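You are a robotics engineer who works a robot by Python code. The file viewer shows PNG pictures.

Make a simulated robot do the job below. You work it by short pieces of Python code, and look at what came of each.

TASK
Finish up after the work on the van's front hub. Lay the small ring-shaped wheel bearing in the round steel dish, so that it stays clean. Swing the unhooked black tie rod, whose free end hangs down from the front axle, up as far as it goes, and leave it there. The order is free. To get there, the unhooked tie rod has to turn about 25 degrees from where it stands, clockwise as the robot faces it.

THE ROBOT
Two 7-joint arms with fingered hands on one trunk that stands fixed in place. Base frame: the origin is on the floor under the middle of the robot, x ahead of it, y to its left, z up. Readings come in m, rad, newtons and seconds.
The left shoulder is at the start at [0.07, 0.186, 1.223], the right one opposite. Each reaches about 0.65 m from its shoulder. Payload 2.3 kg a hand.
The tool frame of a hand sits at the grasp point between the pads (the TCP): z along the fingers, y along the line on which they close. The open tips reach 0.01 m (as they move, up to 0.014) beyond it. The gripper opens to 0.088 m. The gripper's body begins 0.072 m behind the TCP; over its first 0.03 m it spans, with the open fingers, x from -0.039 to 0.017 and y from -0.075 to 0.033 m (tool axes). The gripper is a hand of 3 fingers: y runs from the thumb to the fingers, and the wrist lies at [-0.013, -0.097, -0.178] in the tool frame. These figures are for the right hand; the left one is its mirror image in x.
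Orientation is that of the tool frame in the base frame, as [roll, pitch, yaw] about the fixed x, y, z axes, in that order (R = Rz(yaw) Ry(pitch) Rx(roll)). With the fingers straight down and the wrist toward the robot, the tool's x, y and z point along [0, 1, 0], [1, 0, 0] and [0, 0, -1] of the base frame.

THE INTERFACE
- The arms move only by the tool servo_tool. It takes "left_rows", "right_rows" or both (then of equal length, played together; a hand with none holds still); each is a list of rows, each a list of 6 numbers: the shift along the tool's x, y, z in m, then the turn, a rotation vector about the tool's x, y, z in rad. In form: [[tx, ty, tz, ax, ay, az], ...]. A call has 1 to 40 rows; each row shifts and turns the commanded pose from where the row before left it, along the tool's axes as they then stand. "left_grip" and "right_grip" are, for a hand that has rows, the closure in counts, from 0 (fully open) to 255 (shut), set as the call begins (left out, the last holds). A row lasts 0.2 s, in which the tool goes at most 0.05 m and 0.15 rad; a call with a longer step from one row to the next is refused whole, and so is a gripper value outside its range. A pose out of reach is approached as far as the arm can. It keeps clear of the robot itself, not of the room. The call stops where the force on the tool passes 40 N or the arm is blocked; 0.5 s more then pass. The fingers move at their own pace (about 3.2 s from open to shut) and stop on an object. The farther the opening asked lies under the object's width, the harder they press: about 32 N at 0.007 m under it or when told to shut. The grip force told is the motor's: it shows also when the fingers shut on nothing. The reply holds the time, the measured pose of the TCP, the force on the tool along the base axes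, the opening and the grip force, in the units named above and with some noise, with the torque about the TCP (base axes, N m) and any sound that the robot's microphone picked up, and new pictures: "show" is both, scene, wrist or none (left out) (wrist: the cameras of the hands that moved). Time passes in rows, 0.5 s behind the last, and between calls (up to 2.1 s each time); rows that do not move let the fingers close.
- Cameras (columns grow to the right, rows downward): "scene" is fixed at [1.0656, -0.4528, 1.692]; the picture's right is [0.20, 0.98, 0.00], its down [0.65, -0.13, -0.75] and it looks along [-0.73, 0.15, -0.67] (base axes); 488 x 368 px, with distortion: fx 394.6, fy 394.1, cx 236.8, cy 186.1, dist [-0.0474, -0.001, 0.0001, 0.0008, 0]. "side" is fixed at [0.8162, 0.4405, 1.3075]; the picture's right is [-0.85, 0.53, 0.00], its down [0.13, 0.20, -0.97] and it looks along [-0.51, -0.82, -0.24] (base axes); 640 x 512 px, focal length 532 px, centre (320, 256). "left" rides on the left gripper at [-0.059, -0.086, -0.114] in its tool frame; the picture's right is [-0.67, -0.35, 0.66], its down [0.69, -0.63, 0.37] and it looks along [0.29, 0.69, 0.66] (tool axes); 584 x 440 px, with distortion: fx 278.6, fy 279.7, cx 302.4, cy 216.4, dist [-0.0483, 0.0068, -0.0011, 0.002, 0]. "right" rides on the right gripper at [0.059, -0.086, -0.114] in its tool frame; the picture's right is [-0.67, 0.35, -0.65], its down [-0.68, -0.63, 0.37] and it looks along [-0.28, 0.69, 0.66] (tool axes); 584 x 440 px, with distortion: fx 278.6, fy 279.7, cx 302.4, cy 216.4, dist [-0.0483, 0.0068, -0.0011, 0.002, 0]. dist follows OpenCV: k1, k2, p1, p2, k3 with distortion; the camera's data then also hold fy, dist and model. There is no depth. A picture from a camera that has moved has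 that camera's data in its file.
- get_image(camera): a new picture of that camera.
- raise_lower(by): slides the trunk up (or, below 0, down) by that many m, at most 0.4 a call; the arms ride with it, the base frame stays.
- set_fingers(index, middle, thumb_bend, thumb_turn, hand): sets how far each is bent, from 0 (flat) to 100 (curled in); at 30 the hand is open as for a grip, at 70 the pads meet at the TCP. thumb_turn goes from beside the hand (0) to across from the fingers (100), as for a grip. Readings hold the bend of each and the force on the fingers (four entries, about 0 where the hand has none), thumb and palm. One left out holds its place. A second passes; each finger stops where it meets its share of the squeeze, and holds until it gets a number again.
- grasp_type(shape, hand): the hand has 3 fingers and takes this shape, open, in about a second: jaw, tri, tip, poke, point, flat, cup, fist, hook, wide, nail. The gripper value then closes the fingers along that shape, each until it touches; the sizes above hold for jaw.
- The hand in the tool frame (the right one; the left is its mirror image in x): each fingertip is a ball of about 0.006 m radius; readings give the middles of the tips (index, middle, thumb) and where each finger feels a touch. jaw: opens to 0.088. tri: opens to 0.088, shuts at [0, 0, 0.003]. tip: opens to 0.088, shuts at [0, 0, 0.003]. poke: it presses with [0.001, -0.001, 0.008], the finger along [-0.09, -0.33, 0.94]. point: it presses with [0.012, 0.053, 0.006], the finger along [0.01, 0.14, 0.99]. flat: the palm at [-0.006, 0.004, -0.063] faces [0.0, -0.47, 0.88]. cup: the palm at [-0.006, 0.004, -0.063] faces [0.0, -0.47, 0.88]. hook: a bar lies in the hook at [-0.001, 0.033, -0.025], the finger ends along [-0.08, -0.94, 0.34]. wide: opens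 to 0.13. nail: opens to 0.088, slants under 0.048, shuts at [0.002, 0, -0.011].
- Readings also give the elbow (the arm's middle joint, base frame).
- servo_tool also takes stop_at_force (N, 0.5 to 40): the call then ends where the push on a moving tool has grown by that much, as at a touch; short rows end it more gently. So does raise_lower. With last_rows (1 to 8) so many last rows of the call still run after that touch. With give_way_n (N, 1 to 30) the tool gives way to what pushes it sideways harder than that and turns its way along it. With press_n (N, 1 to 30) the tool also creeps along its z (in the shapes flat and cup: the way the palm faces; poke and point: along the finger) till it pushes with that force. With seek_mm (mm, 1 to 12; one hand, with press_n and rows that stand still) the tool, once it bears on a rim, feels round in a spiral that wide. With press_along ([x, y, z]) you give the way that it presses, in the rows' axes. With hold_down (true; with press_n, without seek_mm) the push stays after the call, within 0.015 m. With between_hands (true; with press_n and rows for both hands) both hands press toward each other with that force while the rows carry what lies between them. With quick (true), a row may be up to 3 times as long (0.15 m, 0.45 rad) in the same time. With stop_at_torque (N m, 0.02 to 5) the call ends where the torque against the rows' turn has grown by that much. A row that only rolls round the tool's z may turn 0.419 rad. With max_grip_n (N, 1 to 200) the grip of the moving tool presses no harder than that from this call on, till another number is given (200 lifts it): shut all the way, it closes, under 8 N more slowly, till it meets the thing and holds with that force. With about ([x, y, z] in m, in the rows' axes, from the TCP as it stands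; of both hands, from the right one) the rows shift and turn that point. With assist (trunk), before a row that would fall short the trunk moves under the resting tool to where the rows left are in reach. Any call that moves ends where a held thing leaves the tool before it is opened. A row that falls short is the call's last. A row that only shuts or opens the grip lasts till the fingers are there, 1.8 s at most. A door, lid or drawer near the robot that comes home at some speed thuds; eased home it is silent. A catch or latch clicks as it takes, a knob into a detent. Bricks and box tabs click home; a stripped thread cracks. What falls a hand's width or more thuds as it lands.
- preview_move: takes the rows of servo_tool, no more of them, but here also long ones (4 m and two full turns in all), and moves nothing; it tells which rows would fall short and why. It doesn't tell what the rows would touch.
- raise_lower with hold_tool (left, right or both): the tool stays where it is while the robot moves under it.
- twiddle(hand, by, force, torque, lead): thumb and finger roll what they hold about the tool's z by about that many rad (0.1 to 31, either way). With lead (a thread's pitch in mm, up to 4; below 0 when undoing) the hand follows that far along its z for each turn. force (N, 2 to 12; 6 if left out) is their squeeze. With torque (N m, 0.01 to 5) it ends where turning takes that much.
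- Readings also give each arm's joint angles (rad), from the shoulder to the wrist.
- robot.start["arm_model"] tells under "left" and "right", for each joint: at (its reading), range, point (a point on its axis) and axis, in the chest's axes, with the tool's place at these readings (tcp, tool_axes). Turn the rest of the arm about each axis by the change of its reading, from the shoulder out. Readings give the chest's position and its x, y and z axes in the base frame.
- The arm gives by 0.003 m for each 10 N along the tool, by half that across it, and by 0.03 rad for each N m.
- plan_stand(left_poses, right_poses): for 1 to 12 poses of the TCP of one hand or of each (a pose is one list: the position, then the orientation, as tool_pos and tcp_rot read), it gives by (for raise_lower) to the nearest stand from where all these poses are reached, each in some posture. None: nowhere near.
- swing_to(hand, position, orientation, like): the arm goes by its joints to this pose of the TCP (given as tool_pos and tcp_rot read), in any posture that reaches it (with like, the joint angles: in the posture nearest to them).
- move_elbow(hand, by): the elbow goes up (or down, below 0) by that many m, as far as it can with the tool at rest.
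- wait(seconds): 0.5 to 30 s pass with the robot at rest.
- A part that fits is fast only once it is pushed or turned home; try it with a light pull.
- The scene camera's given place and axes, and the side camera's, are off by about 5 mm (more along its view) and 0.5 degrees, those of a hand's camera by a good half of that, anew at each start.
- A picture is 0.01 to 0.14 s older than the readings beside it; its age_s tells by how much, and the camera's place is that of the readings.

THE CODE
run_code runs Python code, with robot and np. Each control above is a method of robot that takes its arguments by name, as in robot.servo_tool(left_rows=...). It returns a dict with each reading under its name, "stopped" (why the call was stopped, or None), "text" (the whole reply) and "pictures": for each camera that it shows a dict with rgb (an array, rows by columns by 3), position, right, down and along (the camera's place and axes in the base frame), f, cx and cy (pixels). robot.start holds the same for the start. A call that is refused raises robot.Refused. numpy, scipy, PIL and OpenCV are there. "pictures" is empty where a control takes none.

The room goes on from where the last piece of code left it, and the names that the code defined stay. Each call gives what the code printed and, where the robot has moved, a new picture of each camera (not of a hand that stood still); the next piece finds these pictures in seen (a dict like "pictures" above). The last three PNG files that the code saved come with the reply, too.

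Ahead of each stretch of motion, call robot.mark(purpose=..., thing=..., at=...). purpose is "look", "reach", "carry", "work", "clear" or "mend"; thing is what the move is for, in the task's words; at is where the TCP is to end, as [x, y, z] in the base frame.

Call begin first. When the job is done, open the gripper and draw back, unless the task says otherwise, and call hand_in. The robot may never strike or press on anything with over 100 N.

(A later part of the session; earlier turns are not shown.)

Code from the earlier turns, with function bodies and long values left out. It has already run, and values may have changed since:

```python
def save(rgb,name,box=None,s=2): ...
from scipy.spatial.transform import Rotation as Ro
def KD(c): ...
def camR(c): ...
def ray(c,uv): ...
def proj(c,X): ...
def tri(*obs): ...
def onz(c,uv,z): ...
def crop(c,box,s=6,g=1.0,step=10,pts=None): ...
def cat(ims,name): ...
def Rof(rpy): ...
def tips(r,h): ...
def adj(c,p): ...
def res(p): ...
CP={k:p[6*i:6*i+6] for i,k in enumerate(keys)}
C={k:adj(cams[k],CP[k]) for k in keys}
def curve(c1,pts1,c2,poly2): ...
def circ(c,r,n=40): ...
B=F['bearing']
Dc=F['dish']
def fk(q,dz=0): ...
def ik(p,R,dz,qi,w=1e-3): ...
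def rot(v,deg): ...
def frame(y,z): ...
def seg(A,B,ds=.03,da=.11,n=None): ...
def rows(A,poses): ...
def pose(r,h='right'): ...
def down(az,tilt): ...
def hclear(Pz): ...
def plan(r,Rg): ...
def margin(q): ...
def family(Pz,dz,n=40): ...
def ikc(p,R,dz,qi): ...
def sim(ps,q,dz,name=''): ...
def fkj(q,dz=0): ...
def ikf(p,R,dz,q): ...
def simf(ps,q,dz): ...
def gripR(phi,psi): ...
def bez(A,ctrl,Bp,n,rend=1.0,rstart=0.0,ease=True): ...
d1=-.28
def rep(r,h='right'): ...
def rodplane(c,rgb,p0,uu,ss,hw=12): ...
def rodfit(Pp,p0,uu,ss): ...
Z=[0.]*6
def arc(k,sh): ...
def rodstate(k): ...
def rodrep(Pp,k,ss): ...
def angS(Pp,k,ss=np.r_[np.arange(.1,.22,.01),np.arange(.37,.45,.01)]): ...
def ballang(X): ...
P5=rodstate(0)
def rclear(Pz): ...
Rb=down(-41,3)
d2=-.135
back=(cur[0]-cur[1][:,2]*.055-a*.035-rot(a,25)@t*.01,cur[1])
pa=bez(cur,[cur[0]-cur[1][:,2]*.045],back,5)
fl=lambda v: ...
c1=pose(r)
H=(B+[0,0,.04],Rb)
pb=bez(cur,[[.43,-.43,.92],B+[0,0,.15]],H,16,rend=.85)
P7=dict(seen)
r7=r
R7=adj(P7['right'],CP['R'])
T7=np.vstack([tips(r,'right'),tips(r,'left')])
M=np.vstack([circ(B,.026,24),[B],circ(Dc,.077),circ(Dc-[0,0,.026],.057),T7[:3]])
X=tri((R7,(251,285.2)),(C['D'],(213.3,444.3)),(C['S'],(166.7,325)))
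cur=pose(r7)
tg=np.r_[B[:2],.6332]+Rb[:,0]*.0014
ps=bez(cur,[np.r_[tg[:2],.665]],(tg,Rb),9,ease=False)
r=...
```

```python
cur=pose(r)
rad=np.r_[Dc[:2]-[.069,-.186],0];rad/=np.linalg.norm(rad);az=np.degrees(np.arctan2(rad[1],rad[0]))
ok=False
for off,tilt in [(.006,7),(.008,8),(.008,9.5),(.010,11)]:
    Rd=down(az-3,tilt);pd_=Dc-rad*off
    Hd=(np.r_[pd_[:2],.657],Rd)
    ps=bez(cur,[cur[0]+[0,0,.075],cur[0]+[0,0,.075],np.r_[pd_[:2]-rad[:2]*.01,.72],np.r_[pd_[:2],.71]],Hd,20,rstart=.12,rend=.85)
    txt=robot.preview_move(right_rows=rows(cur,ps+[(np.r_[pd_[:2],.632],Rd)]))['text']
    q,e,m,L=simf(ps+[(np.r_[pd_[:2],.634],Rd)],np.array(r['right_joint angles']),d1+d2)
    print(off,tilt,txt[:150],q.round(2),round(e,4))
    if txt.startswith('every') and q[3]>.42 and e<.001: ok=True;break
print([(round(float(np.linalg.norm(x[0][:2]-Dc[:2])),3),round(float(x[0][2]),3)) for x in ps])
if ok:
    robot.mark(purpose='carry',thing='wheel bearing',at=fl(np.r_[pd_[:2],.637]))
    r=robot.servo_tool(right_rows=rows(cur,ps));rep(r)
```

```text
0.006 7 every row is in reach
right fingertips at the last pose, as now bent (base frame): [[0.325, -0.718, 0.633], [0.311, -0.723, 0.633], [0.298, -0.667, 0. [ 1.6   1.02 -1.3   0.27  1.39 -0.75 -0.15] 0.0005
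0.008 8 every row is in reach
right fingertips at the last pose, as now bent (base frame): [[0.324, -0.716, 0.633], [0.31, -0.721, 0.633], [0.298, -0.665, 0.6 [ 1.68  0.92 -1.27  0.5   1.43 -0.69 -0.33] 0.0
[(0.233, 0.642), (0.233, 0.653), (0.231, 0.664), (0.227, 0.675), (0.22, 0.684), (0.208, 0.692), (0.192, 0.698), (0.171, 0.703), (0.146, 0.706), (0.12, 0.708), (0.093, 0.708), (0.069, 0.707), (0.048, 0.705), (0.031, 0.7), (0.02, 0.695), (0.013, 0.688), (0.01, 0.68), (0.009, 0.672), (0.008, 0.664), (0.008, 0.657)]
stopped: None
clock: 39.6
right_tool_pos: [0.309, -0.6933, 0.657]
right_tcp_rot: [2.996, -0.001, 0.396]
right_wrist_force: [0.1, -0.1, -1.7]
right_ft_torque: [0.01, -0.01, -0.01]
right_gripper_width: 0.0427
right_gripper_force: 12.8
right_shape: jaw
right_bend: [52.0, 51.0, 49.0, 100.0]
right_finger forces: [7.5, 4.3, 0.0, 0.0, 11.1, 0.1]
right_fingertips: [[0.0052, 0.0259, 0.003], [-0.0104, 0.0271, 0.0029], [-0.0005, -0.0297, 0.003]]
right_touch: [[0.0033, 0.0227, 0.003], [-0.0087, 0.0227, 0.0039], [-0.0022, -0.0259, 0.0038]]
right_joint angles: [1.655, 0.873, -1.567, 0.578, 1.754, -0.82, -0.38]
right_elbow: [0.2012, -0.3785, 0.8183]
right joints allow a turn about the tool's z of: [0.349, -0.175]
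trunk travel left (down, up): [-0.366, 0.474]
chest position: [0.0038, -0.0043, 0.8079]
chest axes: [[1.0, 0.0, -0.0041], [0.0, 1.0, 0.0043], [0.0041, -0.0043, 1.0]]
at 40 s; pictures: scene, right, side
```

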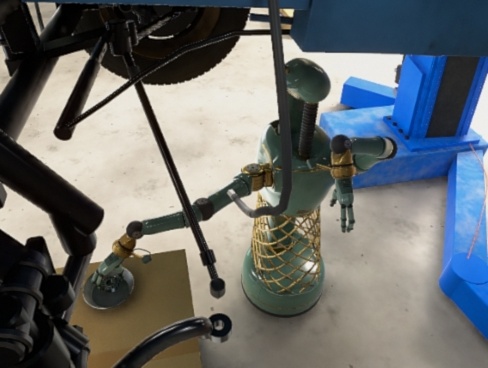

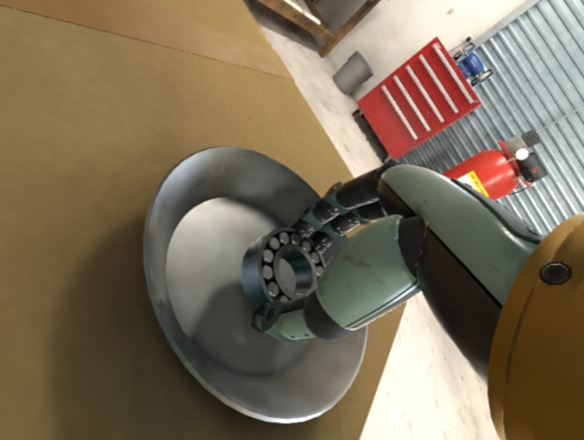

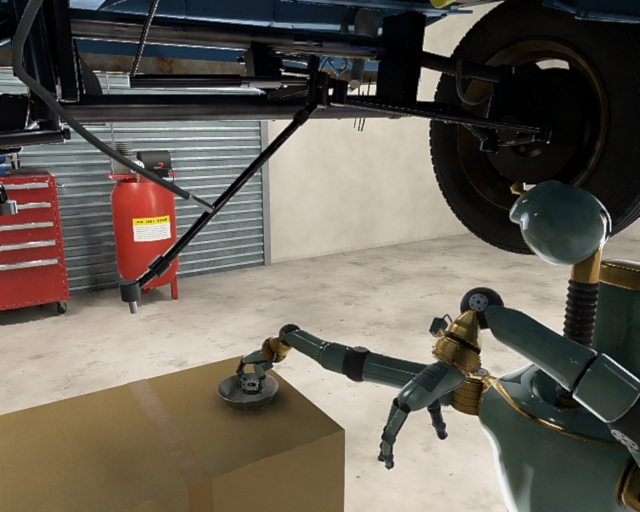

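```python
cur=pose(r)
zs=[.653,.649,.645,.642,.640,.638,.636,.634,.632,.630,.628]
ps=[(np.r_[cur[0][:2],z],cur[1]) for z in zs]
r=robot.servo_tool(right_rows=rows(cur,ps),stop_at_force=2.5);rep(r)
```

```text
stopped: stopped in row 8 (right hand): the force on the tool changed by as much as was asked; the commanded pose now lies on the row's line, as far along as the tool got
clock: 41.7
right_tool_pos: [0.3092, -0.6923, 0.6384]
right_tcp_rot: [2.998, 0.001, 0.397]
right_wrist_force: [-0.1, 0.4, 1.6]
right_ft_torque: [0.08, 0.02, -0.02]
right_gripper_width: 0.0425
right_gripper_force: 11.6
right_shape: jaw
right_bend: [51.0, 51.0, 50.0, 100.0]
right_finger forces: [6.7, 4.7, 0.0, 0.0, 11.1, 0.0]
right_fingertips: [[0.0055, 0.0271, 0.0045], [-0.0104, 0.0271, 0.0029], [-0.0004, -0.0302, 0.0028]]
right_touch: [[0.0044, 0.0243, 0.0029], [-0.0094, 0.024, 0.0033], [-0.0008, -0.0269, 0.003]]
right_joint angles: [1.548, 0.878, -1.573, 0.567, 1.862, -0.813, -0.377]
right_elbow: [0.1971, -0.3765, 0.803]
right joints allow a turn about the tool's z of: [0.349, -0.175]
trunk travel left (down, up): [-0.366, 0.474]
chest position: [0.0032, -0.0027, 0.8081]
chest axes: [[1.0, 0.0001, -0.0037], [0.0, 1.0, 0.0035], [0.0037, -0.0035, 1.0]]
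stopped in row 8 (right hand): the force on the tool changed by as much as was asked; the commanded pose now lies on the row's line, as far along as the tool got
at 42 s; pictures: scene, right, side
```

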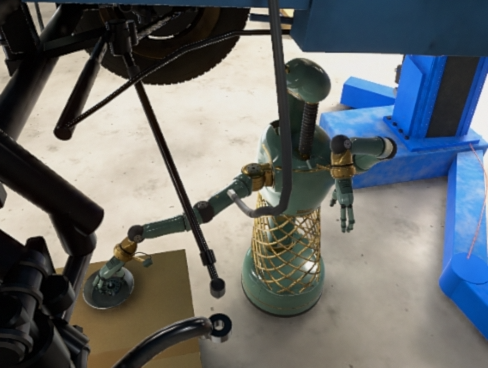

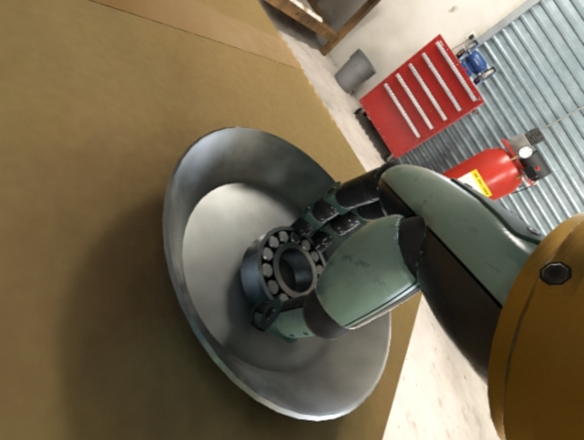

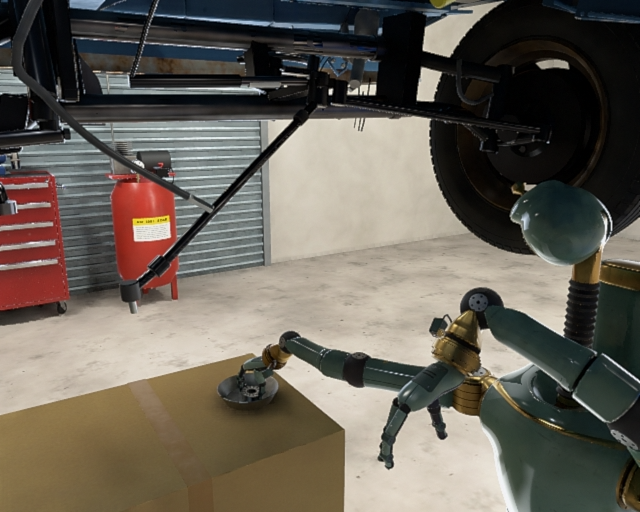

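```python
cur=pose(r)
E=(cur[0]+[0,0,.15]-rad*.075,cur[1])
ps=[cur]*5+bez(cur,[cur[0]+[0,0,.09]],E,9)
txt=robot.preview_move(right_rows=rows(cur,ps))['text'];print(txt[:200])
assert txt.startswith('every')
robot.mark(purpose='clear',thing='wheel bearing',at=fl(E[0]))
r=robot.servo_tool(right_rows=rows(cur,ps),right_grip=50);rep(r)
P8={c:robot.get_image(camera=c)['pictures'][c] for c in ('scene','side','right')}
print('rod',angS(P8,25,np.arange(.1,.34,.01)))
M=circ(Dc,.077)
cat([crop(P8['scene'],(70,240,150,320),7,pts=proj(C['S'],M)),crop(P8['side'],(205,350,295,430),7,pts=proj(C['D'],M))],'a.png')
cat([crop(P5['side'],(110,245,180,320),8,g=.7,step=5),crop(P8['side'],(110,245,180,320),8,g=.7,step=5)],'b.png')
```

```text
every row is in reach
right fingertips at the last pose, as now bent (base frame): [[0.292, -0.647, 0.789], [0.278, -0.653, 0.79], [0.265, -0.597, 0.782]]
stopped: None
clock: 45.8
right_tool_pos: [0.2771, -0.6257, 0.7892]
right_tcp_rot: [2.996, -0.001, 0.396]
right_wrist_force: [0.2, -0.5, 1.0]
right_ft_torque: [-0.01, -0.02, 0.0]
right_gripper_width: 0.0716
right_gripper_force: 0.1
right_shape: jaw
right_bend: [38.0, 38.0, 37.0, 98.0]
right_finger forces: [0.1, 0.0, 0.1, 0.1, 0.1, 0.0]
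right_fingertips: [[0.0056, 0.0409, 0.0028], [-0.0095, 0.0409, 0.0027], [0.0002, -0.0421, 0.0031]]
right_joint angles: [2.012, 0.483, -1.908, 1.218, 1.719, -1.164, -0.677]
right_elbow: [0.2425, -0.3104, 0.8989]
right joints allow a turn about the tool's z of: [1.047, -0.873]
trunk travel left (down, up): [-0.366, 0.474]
chest position: [0.0033, -0.0024, 0.8077]
chest axes: [[1.0, 0.0, -0.0039], [0.0, 1.0, 0.003], [0.0039, -0.003, 1.0]]
n 21 w 0.0128 res 0.18
rod 25.047681260272867
at 46 s; pictures: scene, right, side, a.png, b.png
```

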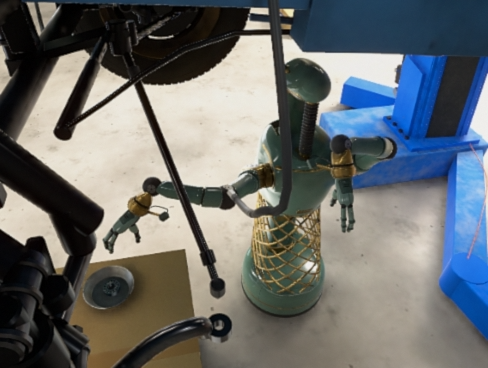

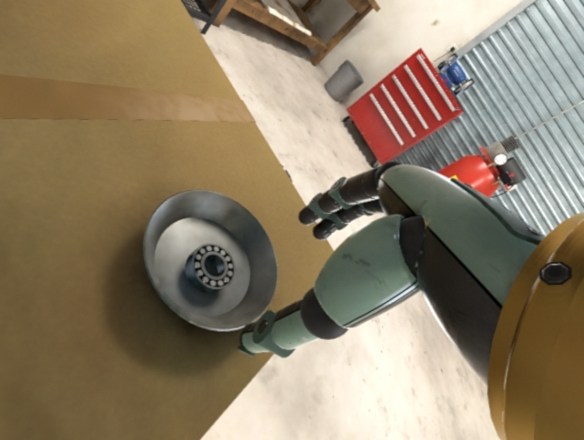

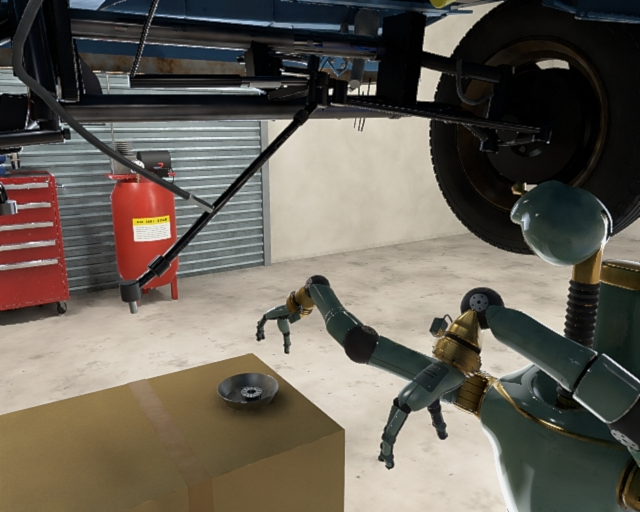

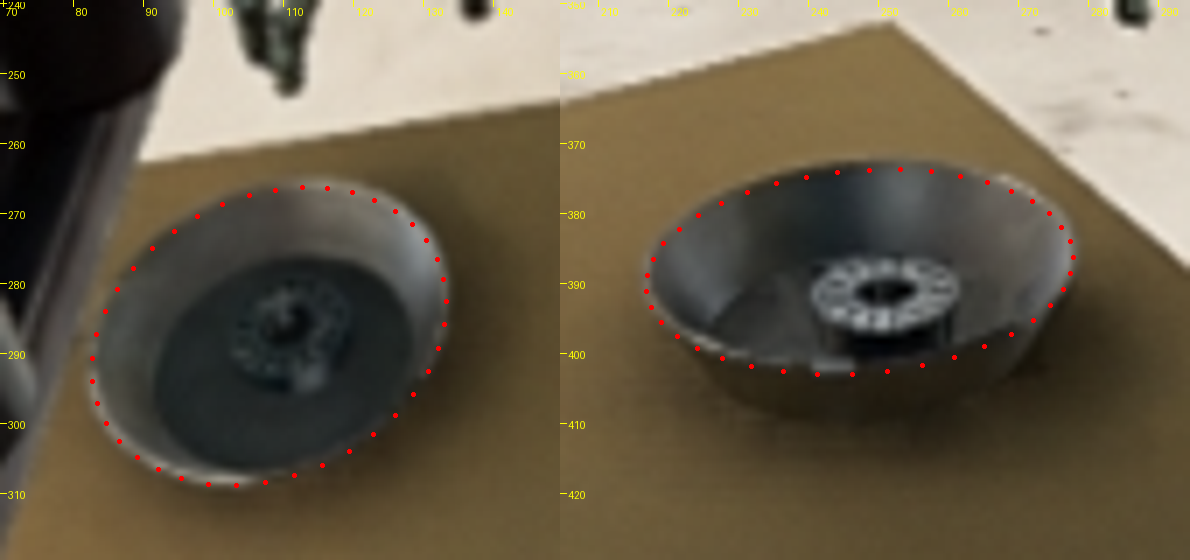

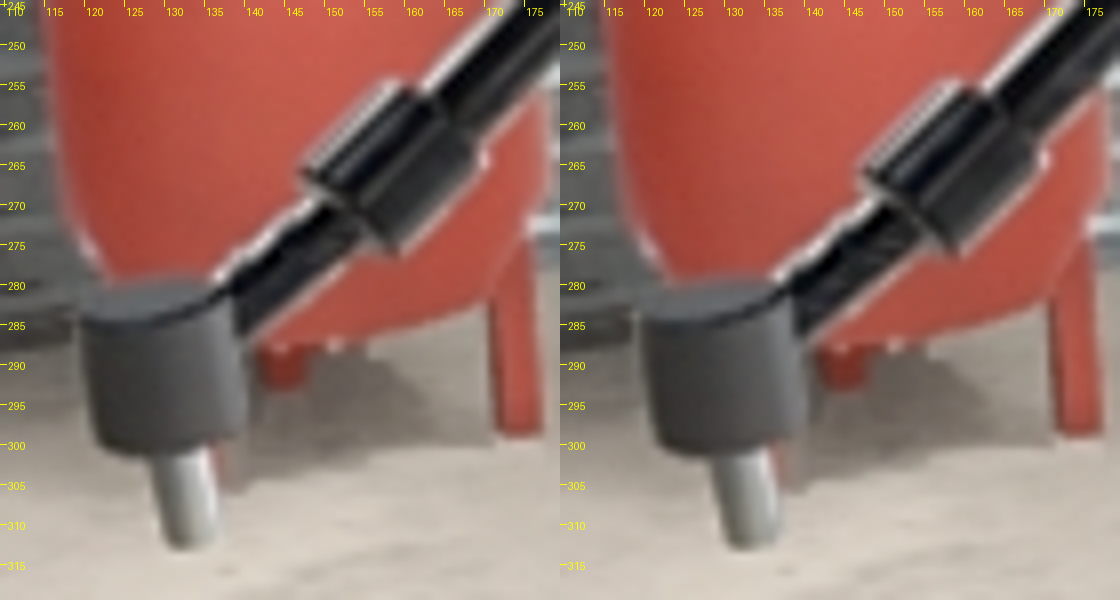

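Request:
hand_in()

```text
Handed in.
```

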